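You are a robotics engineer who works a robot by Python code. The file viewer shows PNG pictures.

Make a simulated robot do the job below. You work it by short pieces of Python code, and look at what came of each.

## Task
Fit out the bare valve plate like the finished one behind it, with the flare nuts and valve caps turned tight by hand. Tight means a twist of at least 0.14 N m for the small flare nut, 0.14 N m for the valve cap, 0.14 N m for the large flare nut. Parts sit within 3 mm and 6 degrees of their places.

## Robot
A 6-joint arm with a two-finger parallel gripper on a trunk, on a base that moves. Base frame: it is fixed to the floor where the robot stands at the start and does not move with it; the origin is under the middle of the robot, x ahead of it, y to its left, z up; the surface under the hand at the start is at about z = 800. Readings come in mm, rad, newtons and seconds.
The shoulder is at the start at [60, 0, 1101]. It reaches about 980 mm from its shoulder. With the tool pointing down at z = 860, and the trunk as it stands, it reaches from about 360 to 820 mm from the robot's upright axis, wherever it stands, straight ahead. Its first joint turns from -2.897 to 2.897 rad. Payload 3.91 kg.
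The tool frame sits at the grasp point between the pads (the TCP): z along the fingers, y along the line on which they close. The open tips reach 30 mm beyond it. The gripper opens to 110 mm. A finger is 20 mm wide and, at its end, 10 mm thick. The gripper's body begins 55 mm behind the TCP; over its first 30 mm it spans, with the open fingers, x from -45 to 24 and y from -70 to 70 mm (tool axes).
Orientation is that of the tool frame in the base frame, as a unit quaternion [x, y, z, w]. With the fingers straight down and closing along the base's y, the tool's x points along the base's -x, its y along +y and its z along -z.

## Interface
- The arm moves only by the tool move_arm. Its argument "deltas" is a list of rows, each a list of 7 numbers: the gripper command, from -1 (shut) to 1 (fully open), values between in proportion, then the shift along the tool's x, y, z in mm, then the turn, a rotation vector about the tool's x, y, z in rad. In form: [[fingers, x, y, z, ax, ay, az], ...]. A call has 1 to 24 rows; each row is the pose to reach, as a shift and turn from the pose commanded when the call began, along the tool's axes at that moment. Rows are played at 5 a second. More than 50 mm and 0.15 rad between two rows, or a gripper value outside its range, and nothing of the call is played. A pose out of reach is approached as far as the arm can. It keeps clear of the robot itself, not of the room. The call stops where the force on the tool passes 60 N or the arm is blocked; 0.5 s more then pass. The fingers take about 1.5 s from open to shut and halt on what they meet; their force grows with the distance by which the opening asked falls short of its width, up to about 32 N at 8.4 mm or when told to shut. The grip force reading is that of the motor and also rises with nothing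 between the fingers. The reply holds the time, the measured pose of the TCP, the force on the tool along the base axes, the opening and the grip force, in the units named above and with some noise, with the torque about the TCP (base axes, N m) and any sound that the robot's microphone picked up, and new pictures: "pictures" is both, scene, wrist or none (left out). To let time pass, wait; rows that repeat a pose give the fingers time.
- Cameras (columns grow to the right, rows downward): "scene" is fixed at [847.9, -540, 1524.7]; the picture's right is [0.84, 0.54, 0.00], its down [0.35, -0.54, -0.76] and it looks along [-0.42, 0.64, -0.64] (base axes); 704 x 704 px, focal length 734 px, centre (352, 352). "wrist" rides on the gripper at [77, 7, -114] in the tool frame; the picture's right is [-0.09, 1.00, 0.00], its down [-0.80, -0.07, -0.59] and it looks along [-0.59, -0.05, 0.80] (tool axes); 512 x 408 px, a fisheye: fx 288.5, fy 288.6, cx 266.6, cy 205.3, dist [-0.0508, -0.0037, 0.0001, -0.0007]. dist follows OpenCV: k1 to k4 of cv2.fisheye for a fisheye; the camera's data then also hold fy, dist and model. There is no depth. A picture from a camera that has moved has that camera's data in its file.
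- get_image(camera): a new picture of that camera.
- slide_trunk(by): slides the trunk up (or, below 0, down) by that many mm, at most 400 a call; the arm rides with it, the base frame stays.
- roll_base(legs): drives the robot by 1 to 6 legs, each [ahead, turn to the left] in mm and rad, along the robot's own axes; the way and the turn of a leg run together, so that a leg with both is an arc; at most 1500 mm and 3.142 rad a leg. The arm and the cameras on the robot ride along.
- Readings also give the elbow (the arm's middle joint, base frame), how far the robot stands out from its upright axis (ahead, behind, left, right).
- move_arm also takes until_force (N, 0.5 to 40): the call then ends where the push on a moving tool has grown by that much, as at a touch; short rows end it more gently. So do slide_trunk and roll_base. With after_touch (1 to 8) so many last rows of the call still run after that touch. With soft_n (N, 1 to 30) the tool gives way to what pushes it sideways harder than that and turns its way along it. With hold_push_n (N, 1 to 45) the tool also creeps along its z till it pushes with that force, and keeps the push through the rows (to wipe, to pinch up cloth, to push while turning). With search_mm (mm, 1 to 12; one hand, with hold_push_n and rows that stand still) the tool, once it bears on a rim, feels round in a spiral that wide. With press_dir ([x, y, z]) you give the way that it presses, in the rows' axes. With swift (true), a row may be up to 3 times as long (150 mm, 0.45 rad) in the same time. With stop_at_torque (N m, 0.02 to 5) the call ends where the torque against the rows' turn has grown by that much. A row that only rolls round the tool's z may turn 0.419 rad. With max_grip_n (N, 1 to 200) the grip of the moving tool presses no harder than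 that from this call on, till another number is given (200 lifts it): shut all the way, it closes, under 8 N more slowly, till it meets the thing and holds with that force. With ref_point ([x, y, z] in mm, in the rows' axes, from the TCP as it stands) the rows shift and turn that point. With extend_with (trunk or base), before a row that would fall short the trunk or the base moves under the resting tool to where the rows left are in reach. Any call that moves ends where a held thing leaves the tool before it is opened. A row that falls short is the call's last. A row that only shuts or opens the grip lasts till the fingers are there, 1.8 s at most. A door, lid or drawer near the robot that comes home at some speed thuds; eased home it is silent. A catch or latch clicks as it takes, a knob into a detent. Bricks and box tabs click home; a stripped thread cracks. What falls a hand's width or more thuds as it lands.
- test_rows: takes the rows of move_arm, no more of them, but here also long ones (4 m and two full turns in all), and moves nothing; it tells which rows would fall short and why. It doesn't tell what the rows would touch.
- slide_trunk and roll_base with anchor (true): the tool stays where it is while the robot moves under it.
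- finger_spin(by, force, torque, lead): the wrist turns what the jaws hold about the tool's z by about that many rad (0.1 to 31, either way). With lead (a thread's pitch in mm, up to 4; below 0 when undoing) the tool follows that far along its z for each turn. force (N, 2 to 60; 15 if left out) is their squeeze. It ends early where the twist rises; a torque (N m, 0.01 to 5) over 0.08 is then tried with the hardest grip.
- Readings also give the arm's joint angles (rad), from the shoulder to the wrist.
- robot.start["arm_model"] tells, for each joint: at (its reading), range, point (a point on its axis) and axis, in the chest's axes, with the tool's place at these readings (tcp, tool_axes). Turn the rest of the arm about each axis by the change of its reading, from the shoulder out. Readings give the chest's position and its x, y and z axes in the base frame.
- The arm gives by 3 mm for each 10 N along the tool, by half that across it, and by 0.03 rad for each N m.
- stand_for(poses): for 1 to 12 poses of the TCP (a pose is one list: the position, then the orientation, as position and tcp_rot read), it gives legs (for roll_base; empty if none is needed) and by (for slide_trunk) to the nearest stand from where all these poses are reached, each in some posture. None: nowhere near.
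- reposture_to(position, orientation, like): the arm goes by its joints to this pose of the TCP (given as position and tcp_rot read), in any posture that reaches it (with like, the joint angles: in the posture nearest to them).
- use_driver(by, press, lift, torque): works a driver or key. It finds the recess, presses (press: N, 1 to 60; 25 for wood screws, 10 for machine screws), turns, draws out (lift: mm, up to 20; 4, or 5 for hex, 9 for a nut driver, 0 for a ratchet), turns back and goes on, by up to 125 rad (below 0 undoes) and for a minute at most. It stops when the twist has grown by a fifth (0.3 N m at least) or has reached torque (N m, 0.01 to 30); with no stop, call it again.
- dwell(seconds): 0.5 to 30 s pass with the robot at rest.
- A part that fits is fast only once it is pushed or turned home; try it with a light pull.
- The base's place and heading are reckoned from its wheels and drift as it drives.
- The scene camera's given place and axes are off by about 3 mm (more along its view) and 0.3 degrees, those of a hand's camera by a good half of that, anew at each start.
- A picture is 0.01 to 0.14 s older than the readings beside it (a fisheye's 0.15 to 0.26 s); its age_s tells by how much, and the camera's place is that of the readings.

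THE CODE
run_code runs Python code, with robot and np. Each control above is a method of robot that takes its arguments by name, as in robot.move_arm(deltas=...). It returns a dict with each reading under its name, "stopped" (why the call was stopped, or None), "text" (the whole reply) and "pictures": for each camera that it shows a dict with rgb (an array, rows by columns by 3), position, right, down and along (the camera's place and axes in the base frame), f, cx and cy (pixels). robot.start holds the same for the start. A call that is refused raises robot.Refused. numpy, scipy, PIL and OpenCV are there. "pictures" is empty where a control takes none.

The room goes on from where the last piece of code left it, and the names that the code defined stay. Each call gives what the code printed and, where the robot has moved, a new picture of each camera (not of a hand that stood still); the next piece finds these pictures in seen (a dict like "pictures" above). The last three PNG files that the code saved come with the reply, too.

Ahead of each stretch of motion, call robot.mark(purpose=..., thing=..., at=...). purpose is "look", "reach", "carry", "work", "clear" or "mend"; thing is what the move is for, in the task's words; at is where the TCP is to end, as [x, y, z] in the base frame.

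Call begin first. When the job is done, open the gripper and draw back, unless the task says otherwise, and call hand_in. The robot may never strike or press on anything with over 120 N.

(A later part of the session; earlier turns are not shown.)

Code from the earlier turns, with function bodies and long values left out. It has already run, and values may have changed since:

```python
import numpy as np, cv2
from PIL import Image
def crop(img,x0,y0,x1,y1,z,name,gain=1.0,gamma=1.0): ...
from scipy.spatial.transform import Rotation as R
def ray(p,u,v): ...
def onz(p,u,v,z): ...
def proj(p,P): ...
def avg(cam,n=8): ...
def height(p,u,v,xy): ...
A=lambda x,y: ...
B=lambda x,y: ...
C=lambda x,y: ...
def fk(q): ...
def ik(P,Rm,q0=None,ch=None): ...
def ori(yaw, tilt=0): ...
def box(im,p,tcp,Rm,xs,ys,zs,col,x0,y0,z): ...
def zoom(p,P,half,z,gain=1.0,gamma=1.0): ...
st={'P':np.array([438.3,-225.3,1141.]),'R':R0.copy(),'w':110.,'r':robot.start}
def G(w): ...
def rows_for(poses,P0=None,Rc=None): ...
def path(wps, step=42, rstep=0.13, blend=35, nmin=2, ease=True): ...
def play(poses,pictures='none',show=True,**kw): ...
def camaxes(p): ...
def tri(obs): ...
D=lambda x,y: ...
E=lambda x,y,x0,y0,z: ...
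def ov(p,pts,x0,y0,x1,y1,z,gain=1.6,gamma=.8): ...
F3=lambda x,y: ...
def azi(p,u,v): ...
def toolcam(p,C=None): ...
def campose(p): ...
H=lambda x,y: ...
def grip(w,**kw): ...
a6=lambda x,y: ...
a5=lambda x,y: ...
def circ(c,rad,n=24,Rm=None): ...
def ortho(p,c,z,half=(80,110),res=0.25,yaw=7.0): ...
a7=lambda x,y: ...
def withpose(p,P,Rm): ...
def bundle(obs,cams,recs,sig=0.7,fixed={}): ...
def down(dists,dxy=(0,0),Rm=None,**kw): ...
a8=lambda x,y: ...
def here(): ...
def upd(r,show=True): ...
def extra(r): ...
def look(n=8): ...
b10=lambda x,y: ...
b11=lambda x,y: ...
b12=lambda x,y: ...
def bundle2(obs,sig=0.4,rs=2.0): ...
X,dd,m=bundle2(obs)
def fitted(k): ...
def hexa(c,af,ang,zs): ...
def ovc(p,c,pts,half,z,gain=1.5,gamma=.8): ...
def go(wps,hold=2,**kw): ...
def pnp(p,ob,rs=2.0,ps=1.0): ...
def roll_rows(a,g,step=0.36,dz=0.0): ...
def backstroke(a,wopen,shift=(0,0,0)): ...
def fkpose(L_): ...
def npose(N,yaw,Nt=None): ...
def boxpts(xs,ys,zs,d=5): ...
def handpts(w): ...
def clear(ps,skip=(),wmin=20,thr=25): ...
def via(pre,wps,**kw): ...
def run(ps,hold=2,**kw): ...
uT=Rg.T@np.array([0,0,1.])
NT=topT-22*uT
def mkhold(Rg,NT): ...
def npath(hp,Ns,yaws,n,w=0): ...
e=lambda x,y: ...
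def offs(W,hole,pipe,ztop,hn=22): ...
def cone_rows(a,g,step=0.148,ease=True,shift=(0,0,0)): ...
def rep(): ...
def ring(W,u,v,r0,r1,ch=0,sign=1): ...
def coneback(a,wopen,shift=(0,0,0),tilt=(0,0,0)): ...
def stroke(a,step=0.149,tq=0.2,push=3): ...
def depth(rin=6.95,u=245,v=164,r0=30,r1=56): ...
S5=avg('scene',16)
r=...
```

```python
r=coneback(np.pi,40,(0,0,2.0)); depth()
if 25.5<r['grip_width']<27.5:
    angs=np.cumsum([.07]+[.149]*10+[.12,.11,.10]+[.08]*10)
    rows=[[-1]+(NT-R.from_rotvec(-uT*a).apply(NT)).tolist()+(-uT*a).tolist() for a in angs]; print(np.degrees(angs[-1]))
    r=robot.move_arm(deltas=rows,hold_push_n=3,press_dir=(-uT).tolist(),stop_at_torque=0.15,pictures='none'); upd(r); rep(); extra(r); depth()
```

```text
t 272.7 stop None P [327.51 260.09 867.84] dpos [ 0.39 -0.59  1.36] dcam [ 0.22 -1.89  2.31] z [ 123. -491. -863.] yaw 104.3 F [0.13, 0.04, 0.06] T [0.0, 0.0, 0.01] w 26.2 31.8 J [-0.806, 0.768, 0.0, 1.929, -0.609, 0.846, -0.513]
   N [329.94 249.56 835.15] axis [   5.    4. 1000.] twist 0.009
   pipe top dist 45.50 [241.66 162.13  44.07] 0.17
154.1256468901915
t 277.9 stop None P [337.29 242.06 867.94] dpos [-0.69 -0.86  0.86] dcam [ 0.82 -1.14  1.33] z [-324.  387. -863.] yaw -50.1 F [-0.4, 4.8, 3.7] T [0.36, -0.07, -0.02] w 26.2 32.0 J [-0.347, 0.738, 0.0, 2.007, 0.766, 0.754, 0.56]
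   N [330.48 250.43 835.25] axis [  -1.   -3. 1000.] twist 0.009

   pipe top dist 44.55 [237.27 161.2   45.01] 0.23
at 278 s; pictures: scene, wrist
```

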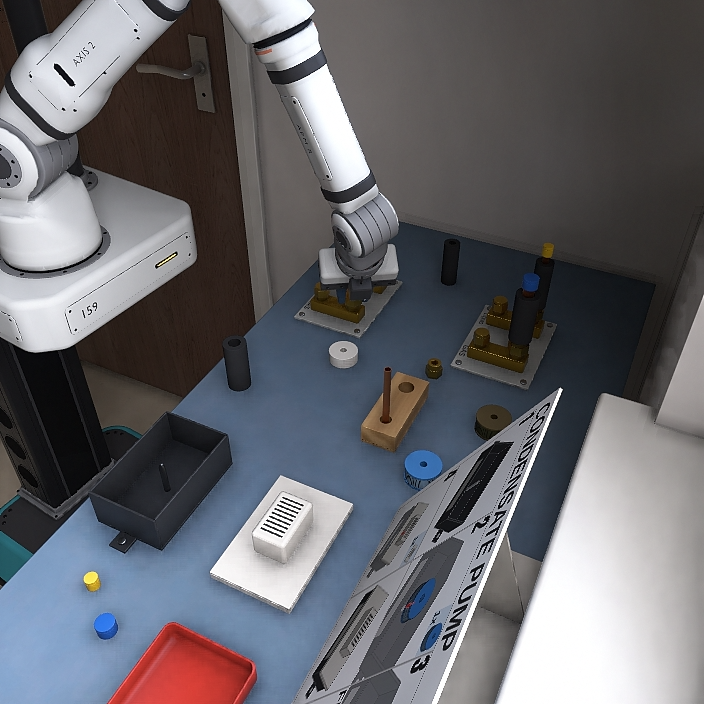

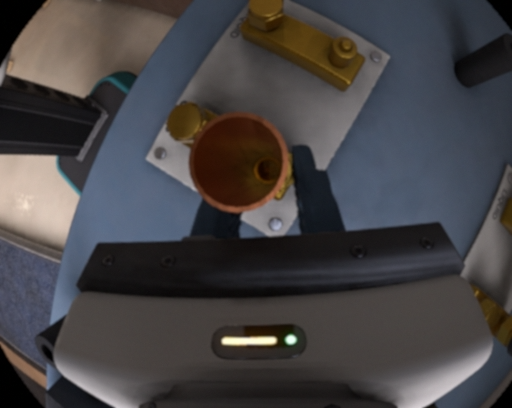

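```python
def slow(angs,tq=0.15,push=3):
    rows=[[-1]+(NT-R.from_rotvec(-uT*a).apply(NT)).tolist()+(-uT*a).tolist() for a in angs]
    r=robot.move_arm(deltas=rows,hold_push_n=push,press_dir=(-uT).tolist(),stop_at_torque=tq,pictures='none'); upd(r); tz=rep(); extra(r); return r,tz
r,tz=slow(np.linspace(0.07,0.44,7))
if not r['stopped'] and tz<0.08:
    r=coneback(np.pi,40,(0,0.3,1.5)); depth()
    S5=avg('scene',16)
    Image.fromarray(np.hstack([ov(S5,[],335,275,375,325,16,1.8,0.8),ov(S5,[],498,325,538,375,16,2.2,0.8)])).save('a.png')
```

```text
t 279.8 stop None P [333.12 240.51 867.57] dpos [ 0.58 -1.71  0.13] dcam [ 0.84 -0.75  1.61] z [-131.  490. -862.] yaw -75.2 F [1.3, 4.6, 3.2] T [0.14, -0.13, 0.03] w 26.2 32.3 J [-0.332, 0.684, 0.0, 2.162, 1.166, 0.583, 0.56]
   N [330.45 251.04 834.9 ] axis [  -1.   -4. 1000.] twist 0.056

t 286.7 stop None P [328.41 259.96 868.2 ] dpos [-0.61  0.44  0.1 ] dcam [-0.66 -2.63  0.73] z [ 130. -488. -863.] yaw 104.9 F [-0.02, 0.18, 0.23] T [-0.02, 0.02, 0.0] w 26.3 32.2 J [-0.806, 0.766, 0.0, 1.932, -0.618, 0.841, -0.515]
   N [331.02 249.49 835.51] axis [   3.    3. 1000.] twist -0.000
   pipe top dist 44.95 [242.02 167.12  44.61] 0.13
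at 287 s; pictures: scene, wrist, a.png
```

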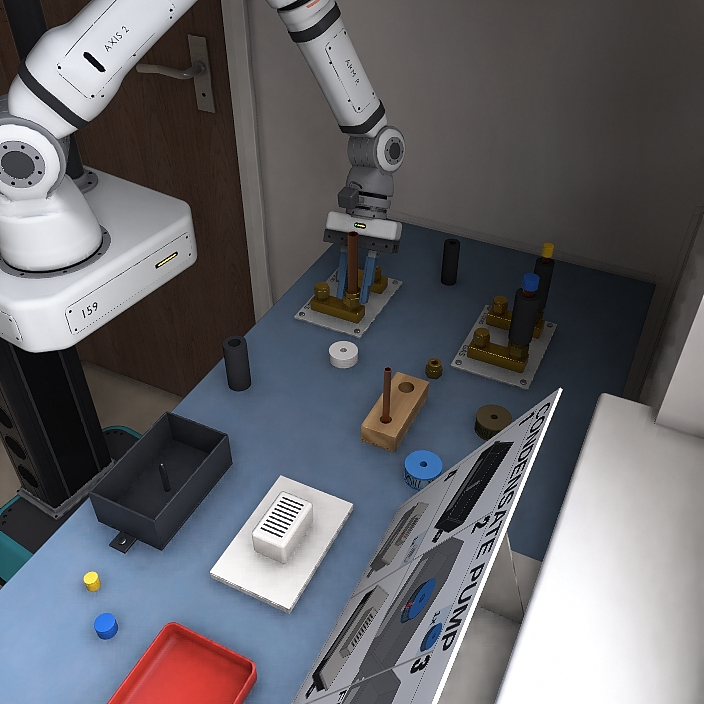

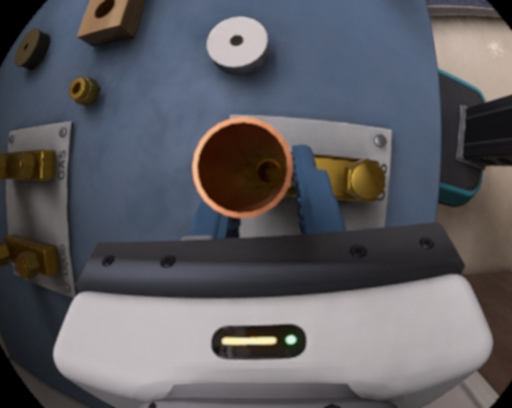

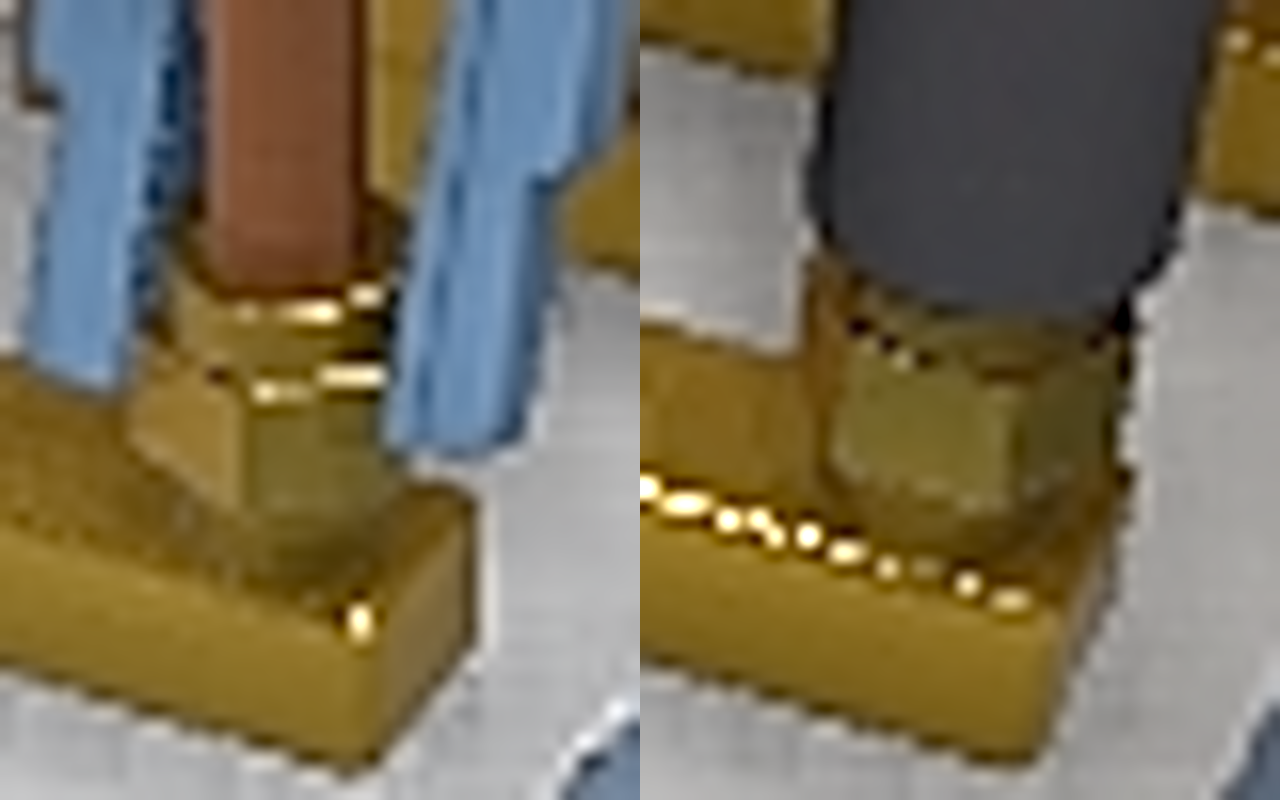

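```python
r,tz=slow(np.cumsum([.05]+[.095]*23)); depth()
```

```text
t 291.9 stop None P [339.68 246.13 867.5 ] dpos [ 0.62 -0.73  0.9 ] dcam [-0.1   0.09  0.85] z [-468.  200. -861.] yaw -23.1 F [-3.2, 5.2, 0.9] T [0.21, 0.1, 0.02] w 26.3 31.9 J [-0.403, 0.799, 0.0, 1.854, 0.475, 0.934, 0.435]
   N [329.69 250.58 834.86] axis [   4.   -6. 1000.] twist 0.058

   pipe top dist 44.32 [238.77 163.86  45.25] 0.33
at 292 s; pictures: scene, wrist
```

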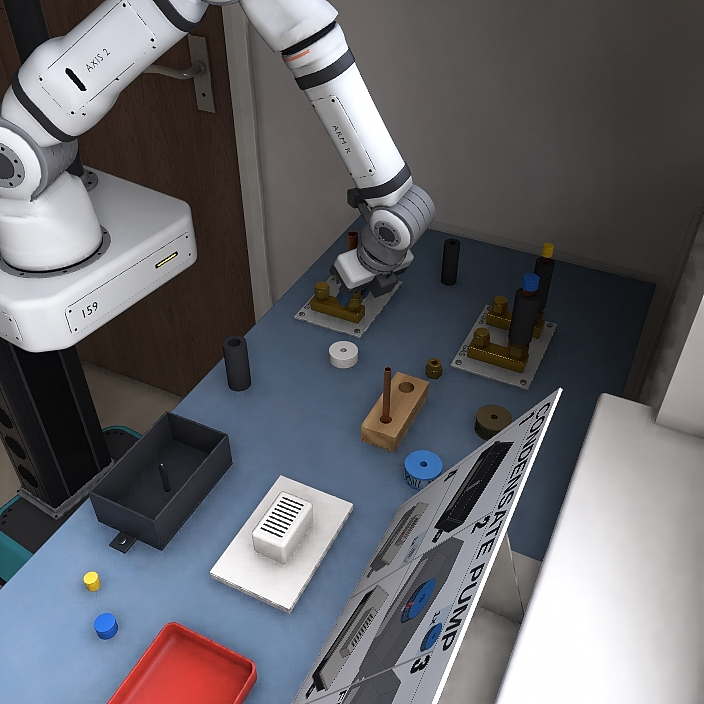

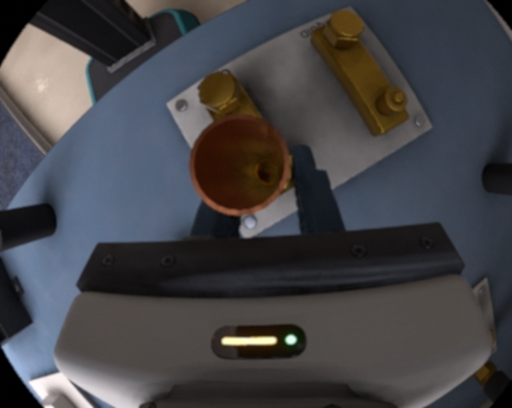

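```python
r,tz=slow(np.cumsum([.05]+[.086]*10)); depth()
if not r['stopped'] and tz<0.1:
    r=coneback(np.pi,40,(0,0.2,1.0)); depth()
    r,tz=slow(np.cumsum([.05]+[.095]*23)); depth()
```

```text
t 294.0 stop stopped in row 8: the torque grew by the amount asked; the commanded pose is now the measured one P [335.95 242.91 867.52] dpos [ 1.25 -1.01 -0.52] dcam [ 0.6  -1.99  0.62] z [-306.  408. -860.] yaw -53.3 F [-0.5, -0.1, 0.7] T [-0.01, -0.05, -0.18] w 26.3 31.7 J [-0.344, 0.733, 0.0, 2.026, 0.813, 0.735, 0.565]
   N [329.49 251.76 834.88] axis [   3.   -7. 1000.] twist -0.185
stopped in row 8: the torque grew by the amount asked; the commanded pose is now the measured one
   pipe top dist 44.08 [236.17 163.91  45.49] 0.24
at 294 s; pictures: scene, wrist
```

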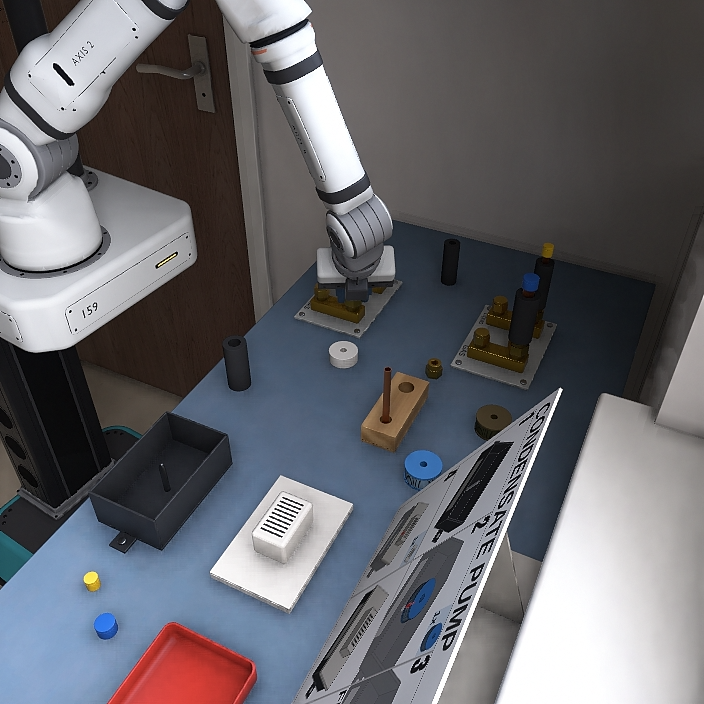

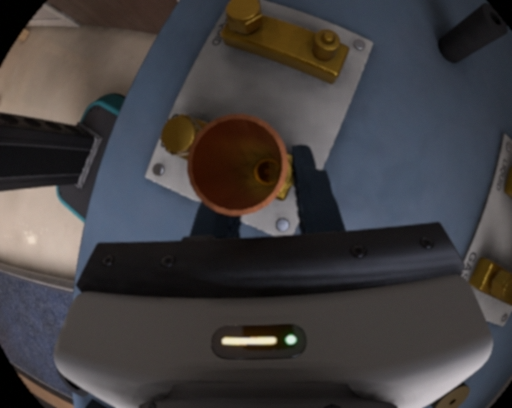

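```python
def snug(first=0.04,goal=0.235,step=0.02,n=8):
    a=first
    for i in range(n):
        r=robot.move_arm(deltas=[[-1]+(NT-R.from_rotvec(-uT*a).apply(NT)).tolist()+(-uT*a).tolist()],pictures='none'); upd(r); tz=rep(); a=step
        if tz>goal: break
snug()
```

```text
t 294.5 stop None P [336.49 242.08 866.91] dpos [ 0.51 -0.38  0.09] dcam [ 0.77 -1.36  1.15] z [-293.  417. -860.] yaw -55.0 F [-1.5, 2.5, 2.2] T [0.04, 0.03, 0.27] w 26.3 31.5 J [-0.34, 0.731, 0.0, 2.035, 0.836, 0.723, 0.565]
   N [330.31 251.13 834.27] axis [   2.   -7. 1000.] twist 0.272
at 294 s; pictures: scene, wrist
```

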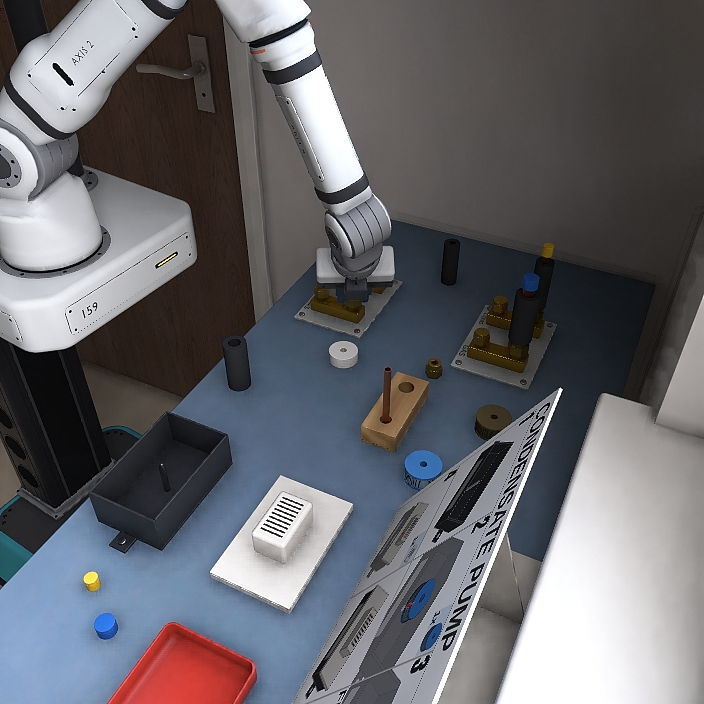

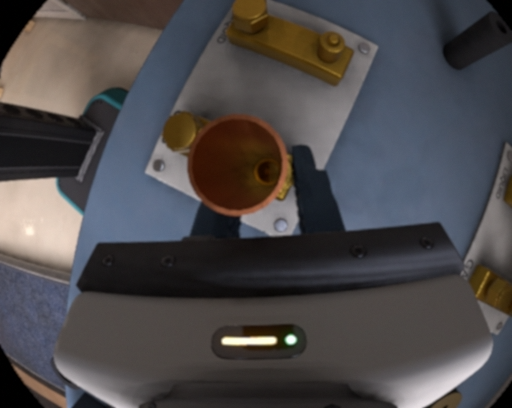

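```python
robot.mark(purpose='clear',thing='large flare nut',at=(st['P']-st['R'][:,2]*60).tolist())
r=grip(40)
P=st['P'].copy(); zt=st['R'][:,2].copy()
robot.mark(purpose='reach',thing='small pipe',at=[505,60.2,905])
ps=via([(P-zt*d,st['R'],40) for d in (12,36)],[(P-zt*75,st['R'],38),([470,95,985],ori(-15,6),30),([505,60.2,975],ori(-8),26),([505,60.2,958],ori(-8),26)],blend=20)
clear(ps); print(len(ps))
r=run(ps)
W31=look(8)
pts=np.vstack([circ([505,60.2,917.5],4.76,8),circ([505,60.2,828],7.5,8)])
Image.fromarray(ov(W31,pts,215,80,325,190,8,1.3,0.8)).save('a.png')
```

```text
t 295.0 stop None P [336.58 241.79 867.03] dpos [ 0.02 -0.89 -0.23] dcam [ 0.66 -1.95 -0.06] z [-291.  419. -860.] yaw -55.4 F [-1.09, 1.47, 0.43] T [-0.01, -0.01, -0.01] w 40.4 0.1 J [-0.339, 0.73, 0.0, 2.037, 0.84, 0.721, 0.567]
{('pipeS', 'finger'): (12.7, 12), ('pipeL', 'finger'): (11.9, 0), ('capG', 'finger'): (15.2, 0), ('pipeL', 'body'): (15.3, 0)}
13
t 298.2 stop None P [504.24  60.45 958.09] dpos [ 0.76 -0.75 -0.79] dcam [ 0.39 -1.46  0.31] z [   -5.    -1. -1000.] yaw -8.1 F [-0.31, -0.03, -0.4] T [0.01, 0.02, 0.0] w 25.7 0.1 J [-0.108, 0.63, 0.0, 1.74, 0.0, 0.777, 0.25]
at 298 s; pictures: scene, wrist, a.png
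```

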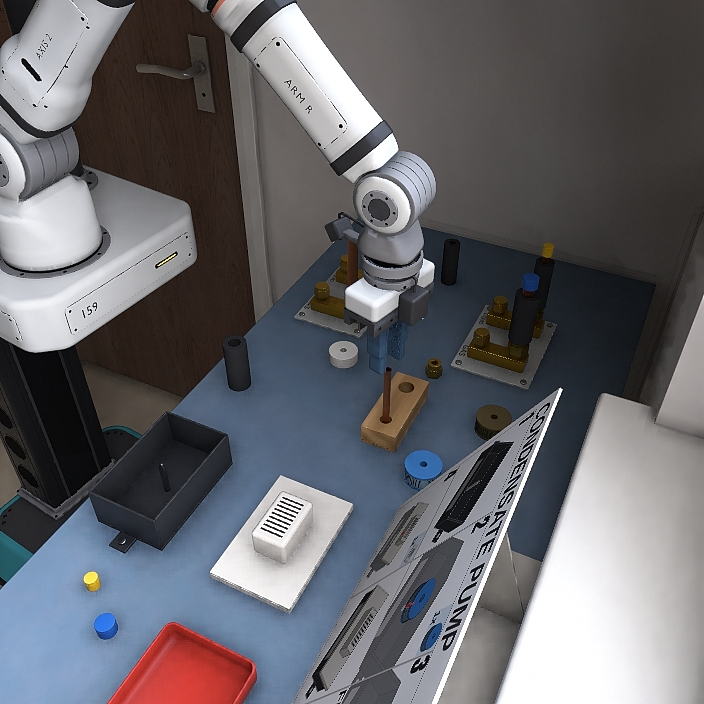

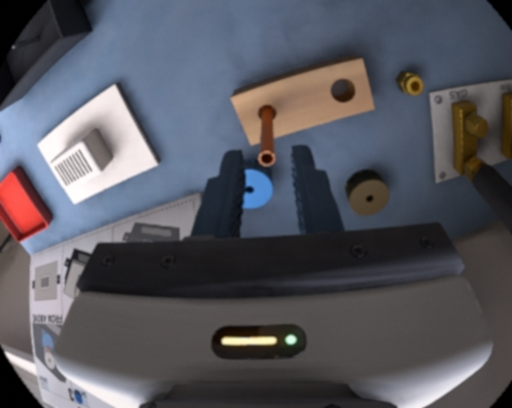

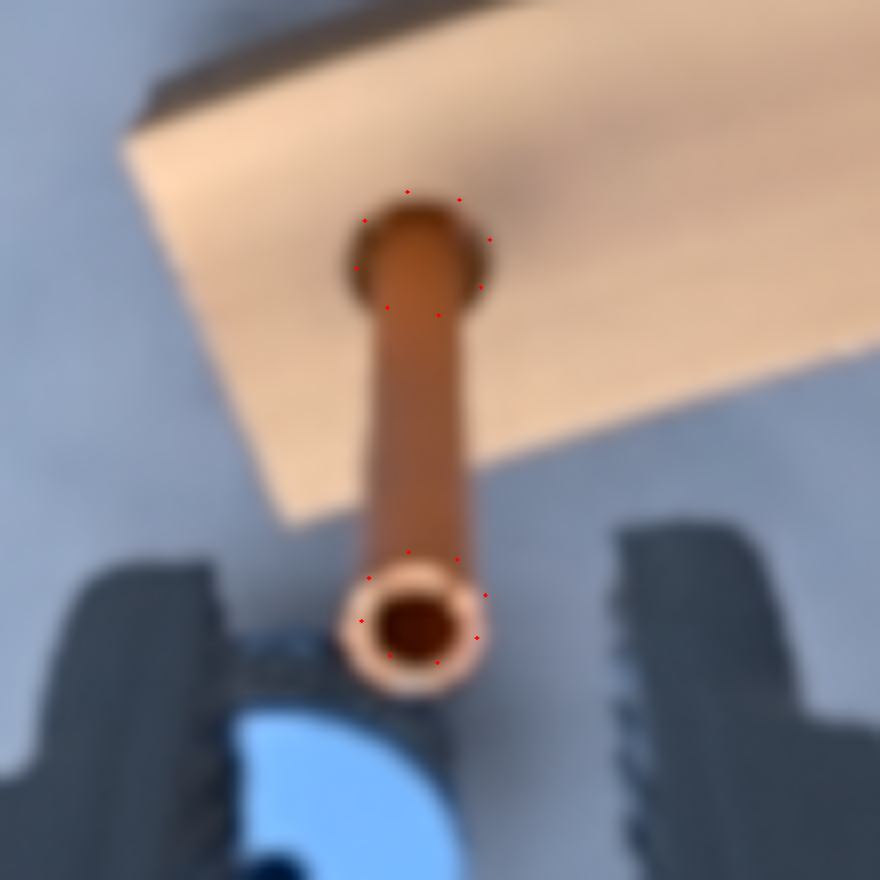

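```python
a=onz(W31,*E(415,628,215,80,8),918); b=onz(W31,*E(418,262,215,80,8),828); print(a,b)
c=(a+b)/2
r=run(path([([c[0],c[1],935],ori(-8),26),([c[0],c[1],905],ori(-8),22)],step=22,blend=8))
W32=look(6)
pts=np.vstack([circ([c[0],c[1],918],4.76,8),circ([c[0],c[1],828],7.5,8)])
Image.fromarray(ov(W32,pts,215,100,325,230,7,1.3,0.8)).save('a.png')
```

```text
[506.29  59.29 918.  ] [505.85  59.47 828.  ]
t 299.6 stop None P [507.22  60.38 904.8 ] dpos [ 0.68 -0.68  0.6 ] dcam [ 1.82 -1.08  0.72] z [    2.    -2. -1000.] yaw -7.7 F [0.49, -0.06, -0.42] T [0.0, 0.0, -0.01] w 21.7 0.0 J [-0.108, 0.723, 0.0, 1.747, -0.003, 0.67, 0.244]
at 300 s; pictures: scene, wrist, a.png
```

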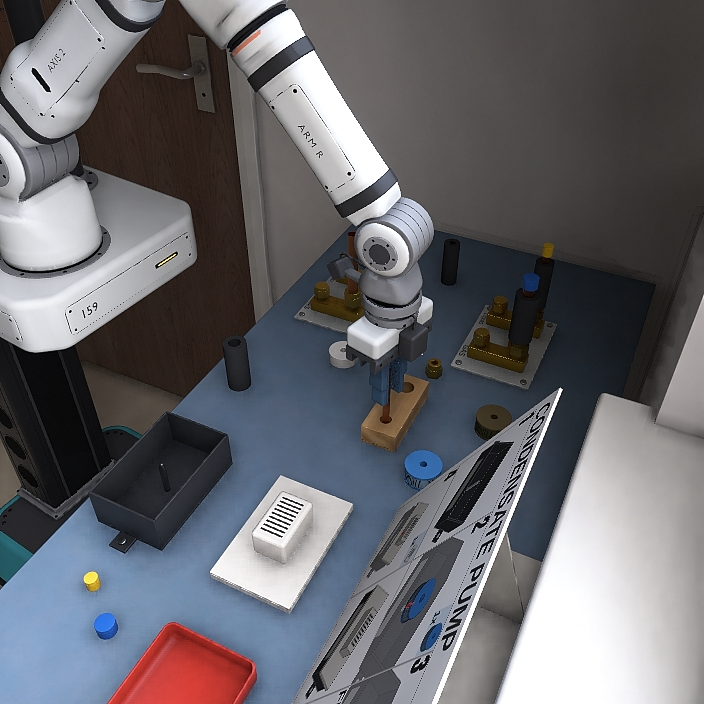

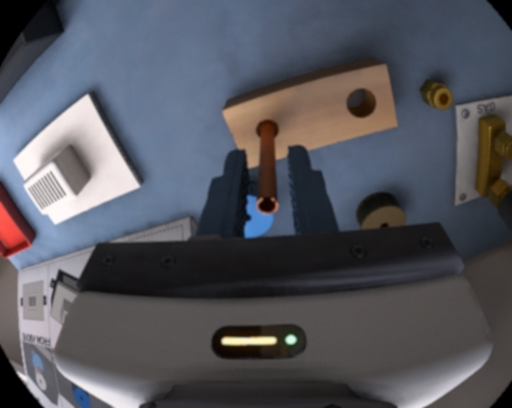

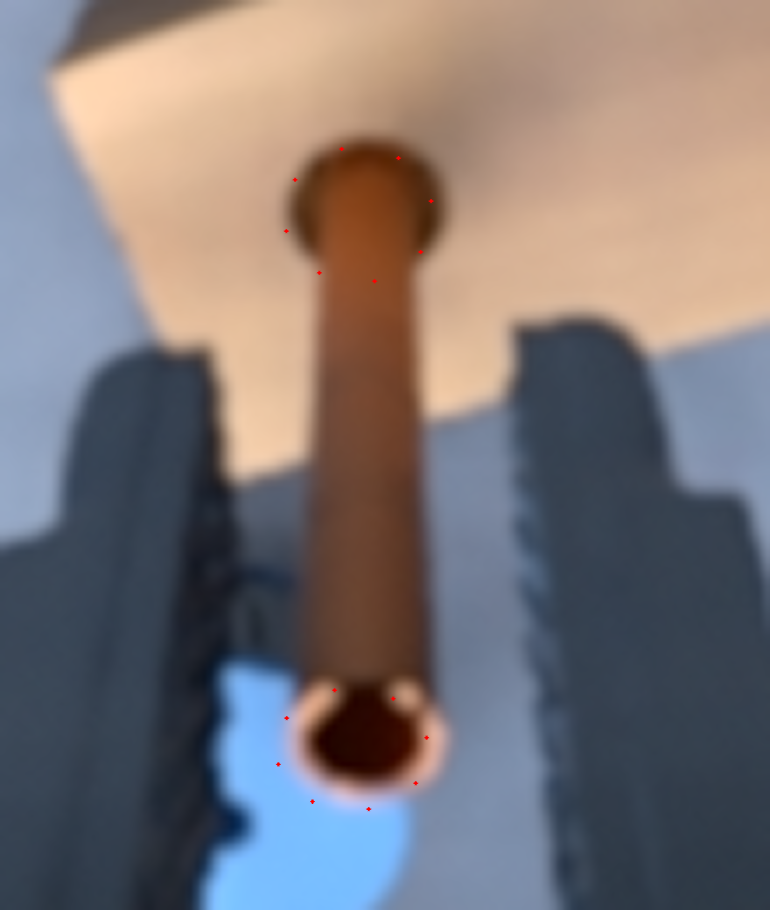

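```python
r=grip(0)
if 7.5<r['grip_width']<10.5:
    robot.mark(purpose='carry',thing='small pipe',at=[319.2,339.6,947.5])
    P=st['P'].copy(); PgripS=P.copy(); RgS=st['R'].copy()
    ps=via([(P+[0,0,d],st['R'],0) for d in (4,11,20,31,45)],[(P+[0,0,72],ori(-8),0),([430,290,982],ori(15),0),([335,337,978],ori(25),0),([319.6,339.7,960],ori(25),0)],blend=22)
    clear(ps,skip=('pipeS',),wmin=9)
    r=run(ps)
    W33=look(8); S6=avg('scene',16)
    pts=np.vstack([[X[k] for k in ('s1','c1','s4','c4','ln','lcap','c2','s3','c3')]])
    Image.fromarray(ov(W33,pts,190,20,350,230,5,1.3,0.8)).save('a.png')
    Image.fromarray(np.hstack([ov(S6,[],361,240,393,285,20,1.8,0.8)[:896],ov(W33,[],248,80,288,136,16,1.3,0.8)])).save('b.png')
```

```text
t 300.4 stop None P [508.14  60.48 906.43] dpos [-0.04 -2.08  0.47] dcam [ 0.88 -1.59  1.29] z [    4.    -1. -1000.] yaw -7.7 F [0.28, 0.03, -0.03] T [-0.02, -0.02, 0.01] w 8.2 31.6 J [-0.108, 0.721, 0.0, 1.745, -0.003, 0.672, 0.244]
{}
t 304.3 stop None P [320.19 338.32 959.63] dpos [ 1.31 -2.02 -0.43] dcam [-0.48 -2.11  0.9 ] z [    3.    -1. -1000.] yaw 24.7 F [0.08, -0.25, -0.18] T [0.01, 0.0, 0.0] w 8.1 32.1 J [-0.75, 0.524, 0.0, 1.937, -0.005, 0.679, 0.323]
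at 304 s; pictures: scene, wrist, a.png, b.png
```

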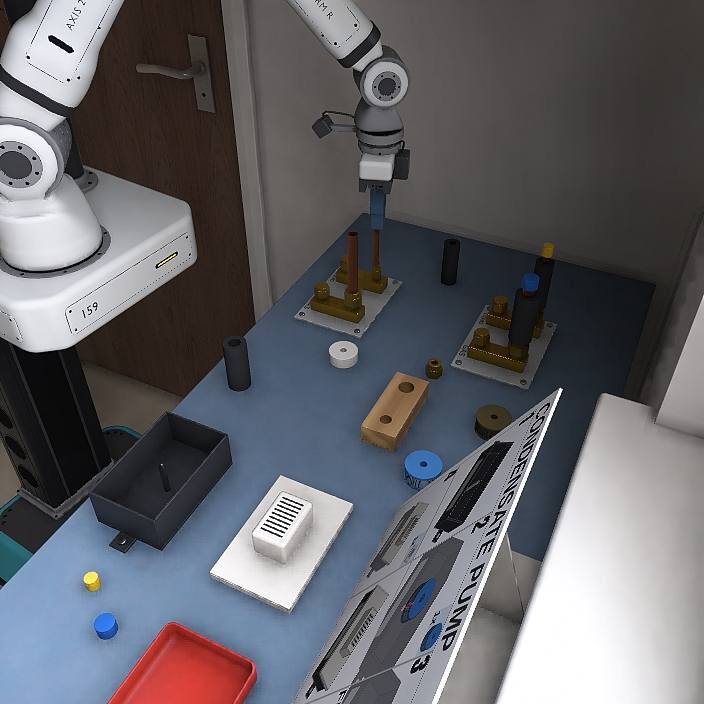

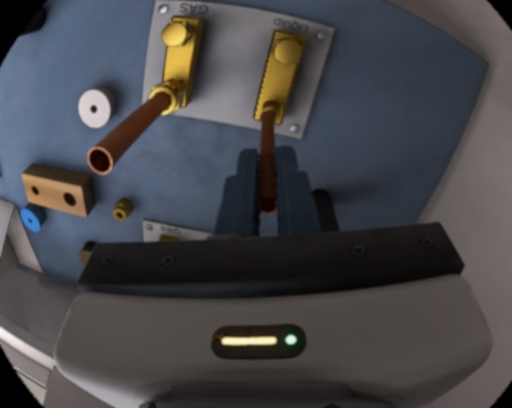

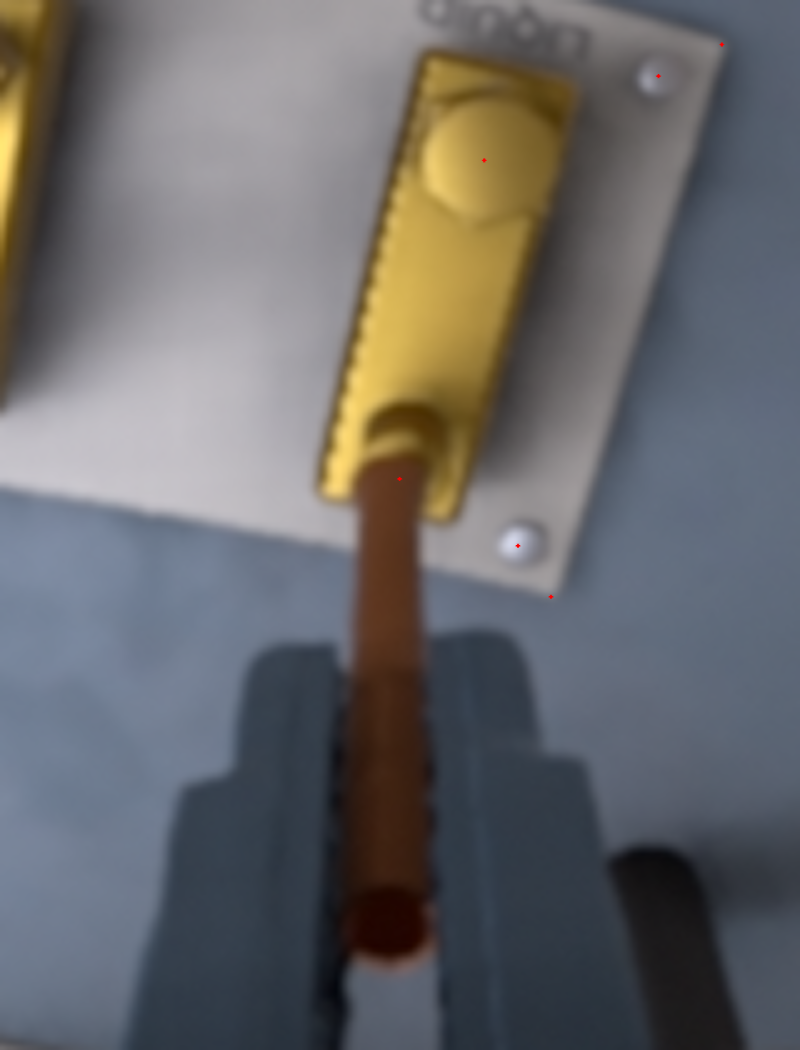

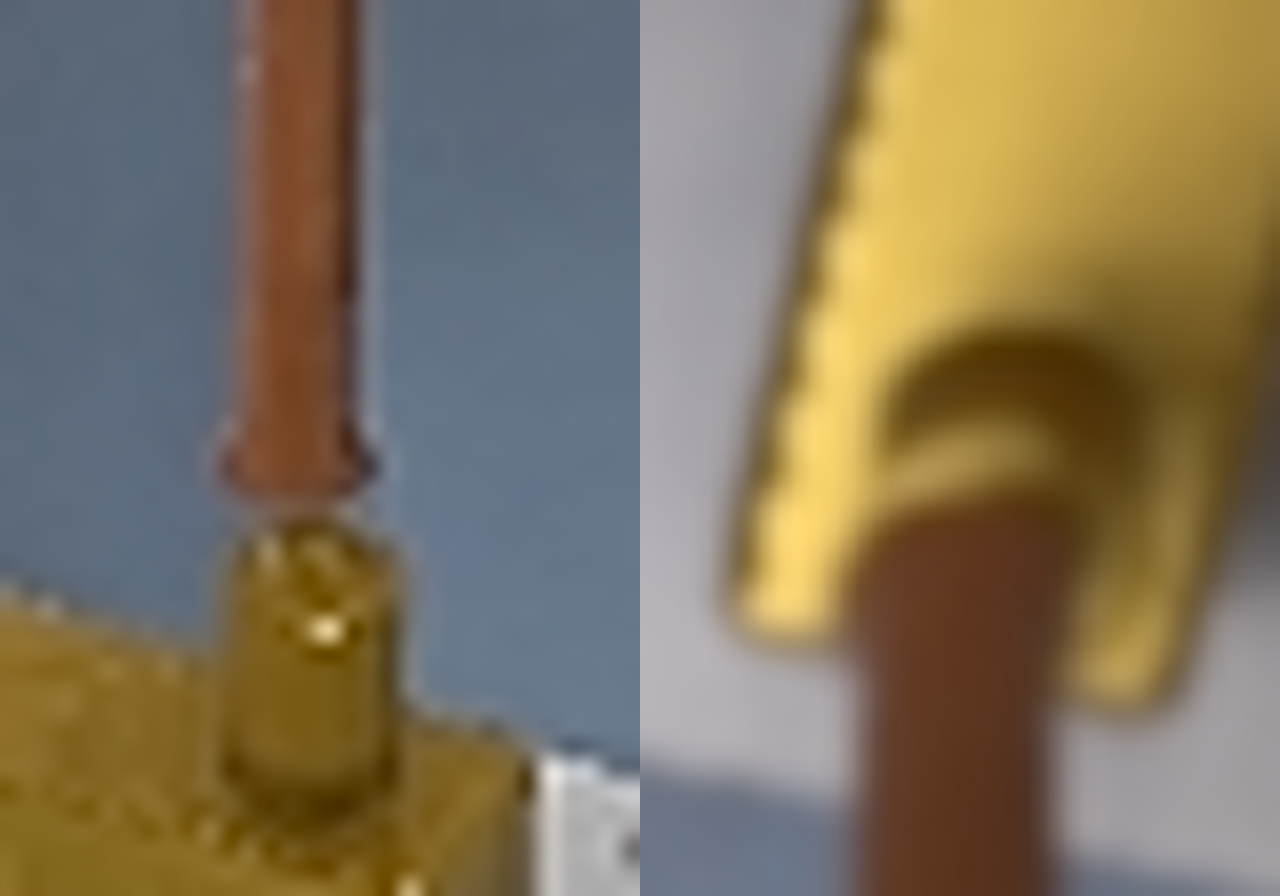

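```python
P=st['P'].copy(); Rm=st['R'].copy()
r=run([(P+[0.1,1.7,-1.5],Rm,0),(P+[0.15,2.7,-3.5],Rm,0)])
W33=look(8); S6=avg('scene',16)
Image.fromarray(np.hstack([ov(S6,[],361,240,393,285,20,1.8,0.8)[:896],ov(W33,[],248,80,288,136,16,1.3,0.8)])).save('b.png')
```

```text
t 305.2 stop None P [320.25 341.09 955.98] dpos [ 0.05 -1.19  0.72] dcam [ 0.3  -2.06 -0.48] z [    3.    -1. -1000.] yaw 24.7 F [0.39, 0.08, -0.38] T [0.0, -0.01, -0.02] w 8.1 32.3 J [-0.754, 0.534, 0.0, 1.932, -0.005, 0.674, 0.326]
at 305 s; pictures: scene, wrist, b.png
```

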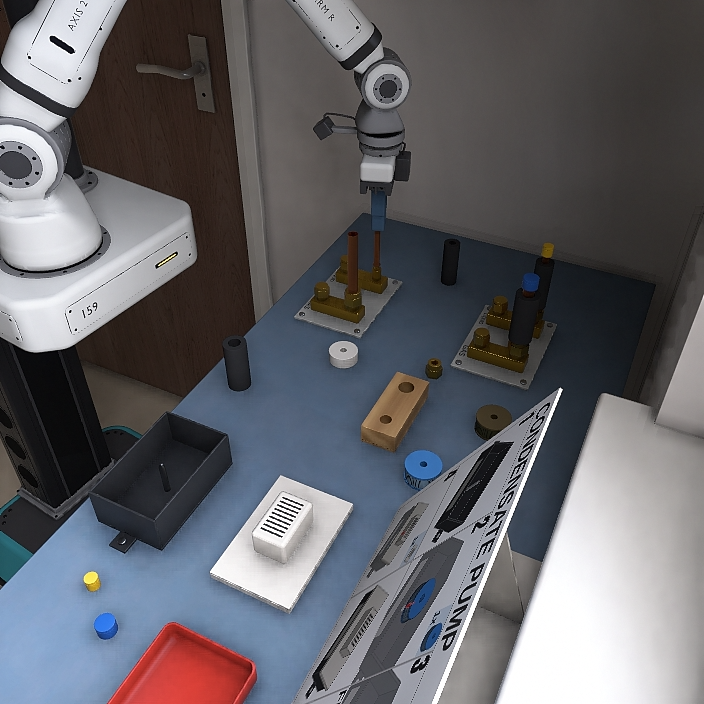

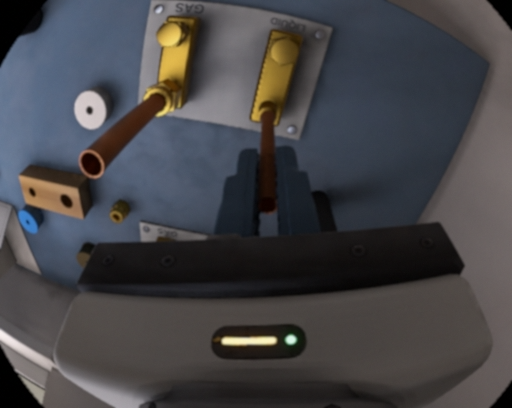

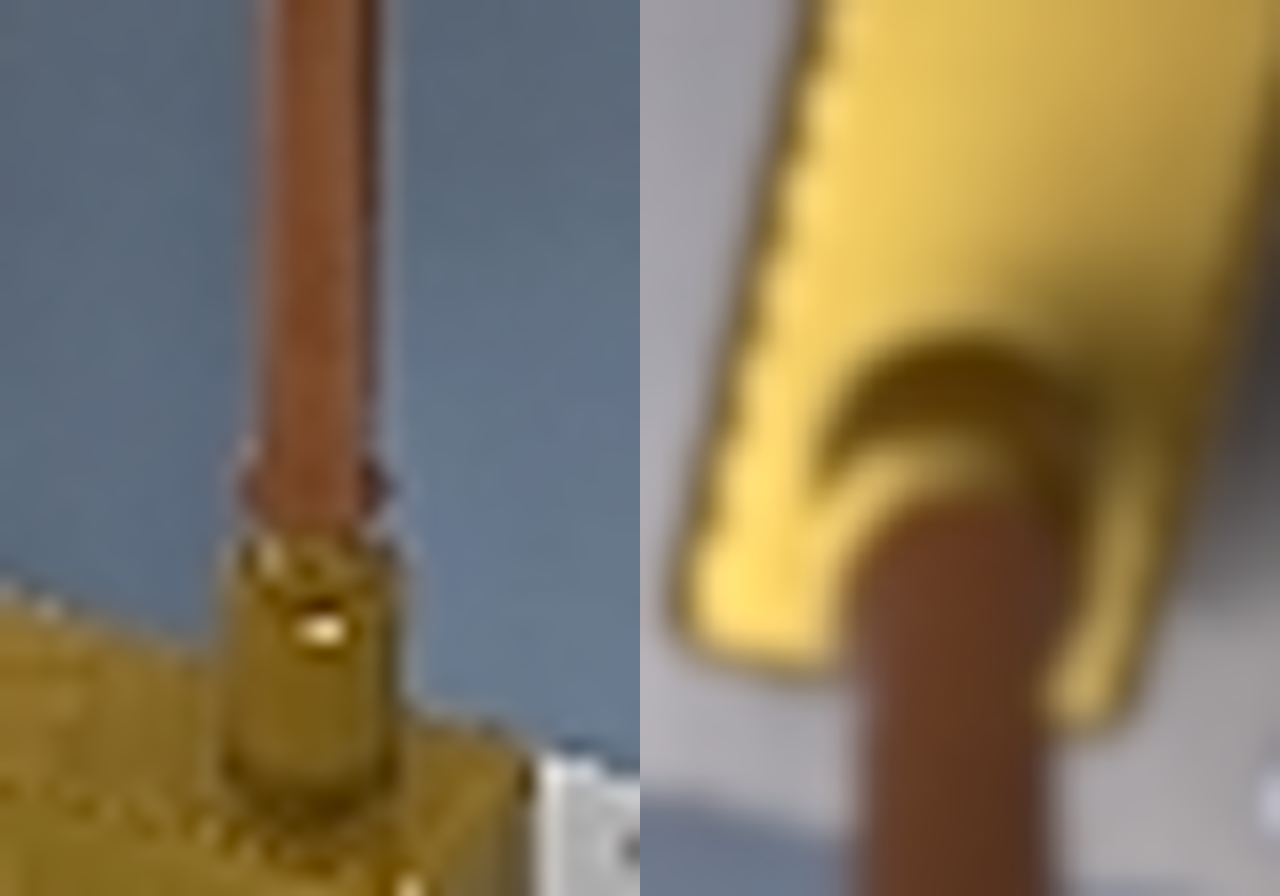

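```python
r=down([2,3.5]+list(np.arange(4.7,16,1.0)),(0.08,-0.18),until_force=3); extra(r)
W33=look(6); S6=avg('scene',12)
Image.fromarray(np.hstack([ov(S6,[],361,240,393,285,20,1.8,0.8)[:896],ov(W33,[],248,80,288,136,16,1.3,0.8)])).save('b.png')
```

```text
t 307.1 stop stopped in row 7: the force on the tool changed by as much as was asked; the commanded pose now lies on the row's line, as far along as the tool got P [320.2  341.06 949.49] dpos [ 0.3  -1.06 -0.09] dcam [ 0.94 -2.45  0.12] z [    3.    -2. -1000.] yaw 24.6 F [1.2, -1.0, 1.3] T [-0.09, -0.05, 0.01] w 8.1 31.7 J [-0.754, 0.546, 0.0, 1.934, -0.005, 0.661, 0.328]
stopped in row 7: the force on the tool changed by as much as was asked; the commanded pose now lies on the row's line, as far along as the tool got
at 307 s; pictures: scene, wrist, b.png
```

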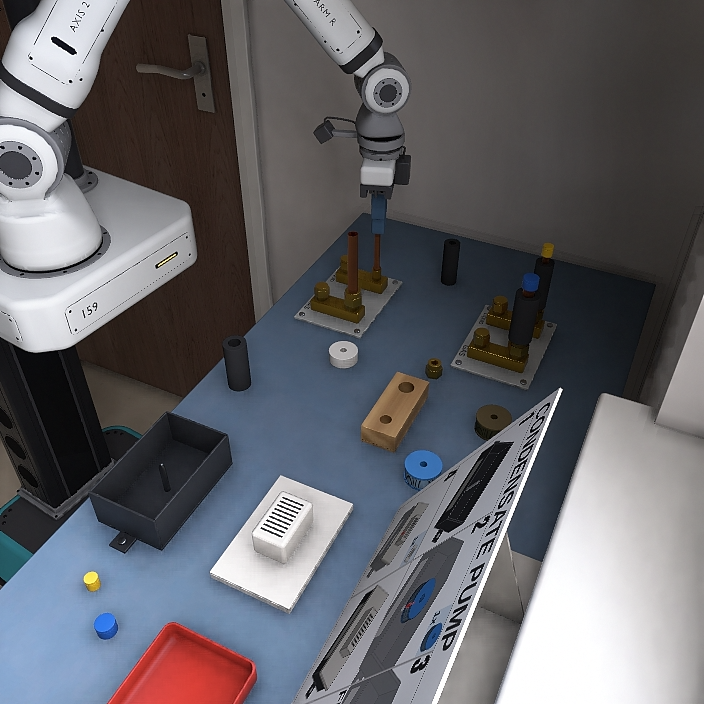

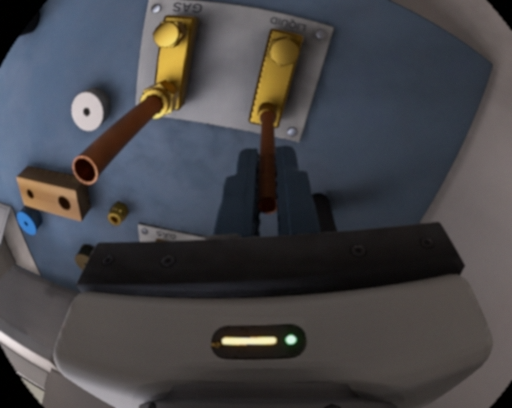

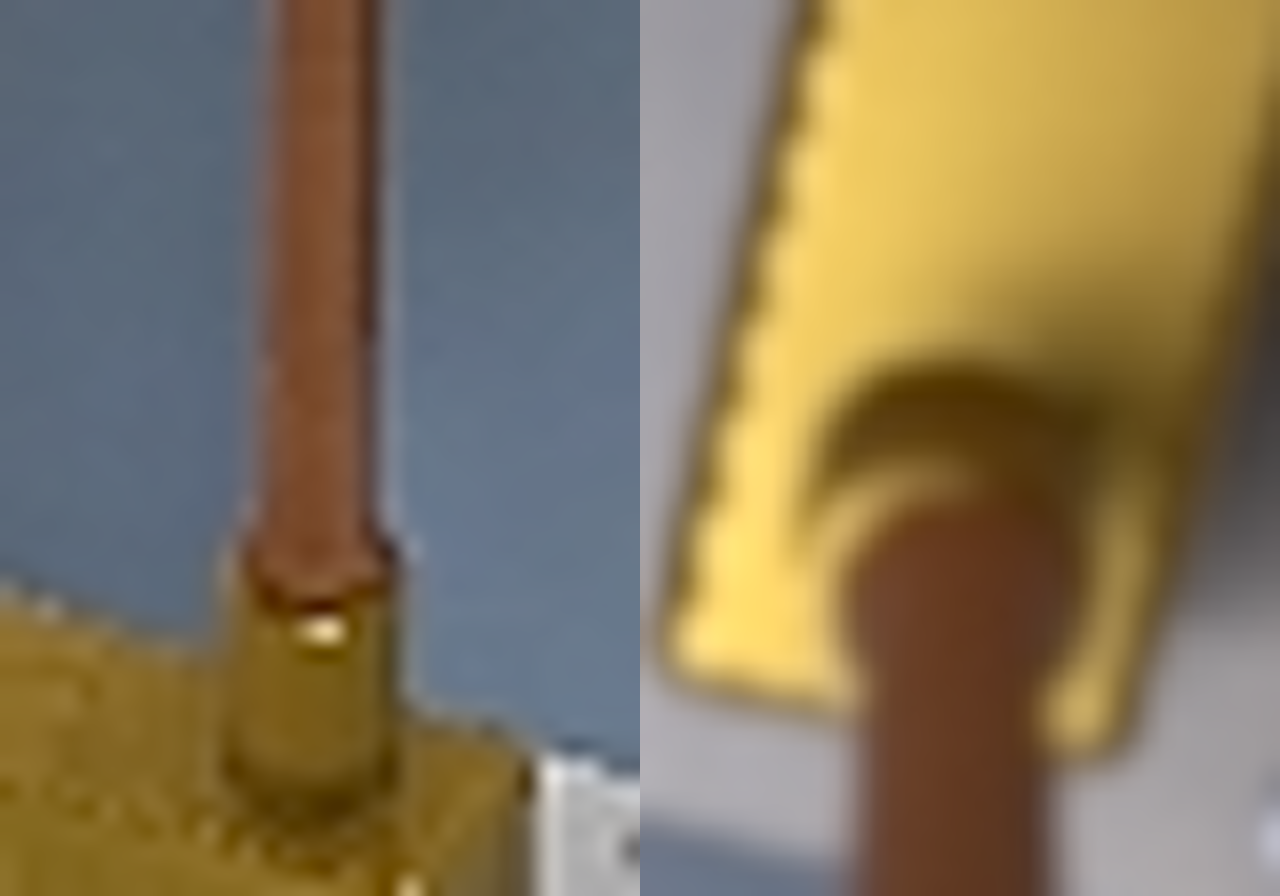

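```python
robot.mark(purpose='work',thing='small pipe',at=[320.5,340.4,947.5])
s_=(st['R'].T@np.array([0.3,-0.65,0])).tolist()
r=robot.move_arm(deltas=[[-1]+s_+[0,0,0]]*6,hold_push_n=6,pictures='none'); upd(r); extra(r)
W33=look(6); S6=avg('scene',12)
Image.fromarray(np.hstack([ov(S6,[],361,240,393,285,20,1.8,0.8)[:896],ov(W33,[],248,80,288,136,16,1.3,0.8)])).save('b.png')
```

```text
t 308.4 stop None P [319.78 341.18 947.99] dpos [ 1.02 -1.48  0.21] dcam [ 0.64 -1.99  0.23] z [    5.    -3. -1000.] yaw 24.7 F [1.39, -1.59, 4.13] T [-0.17, -0.13, -0.01] w 8.1 32.1 J [-0.756, 0.548, 0.0, 1.936, -0.01, 0.656, 0.333]
at 308 s; pictures: scene, wrist, b.png
```

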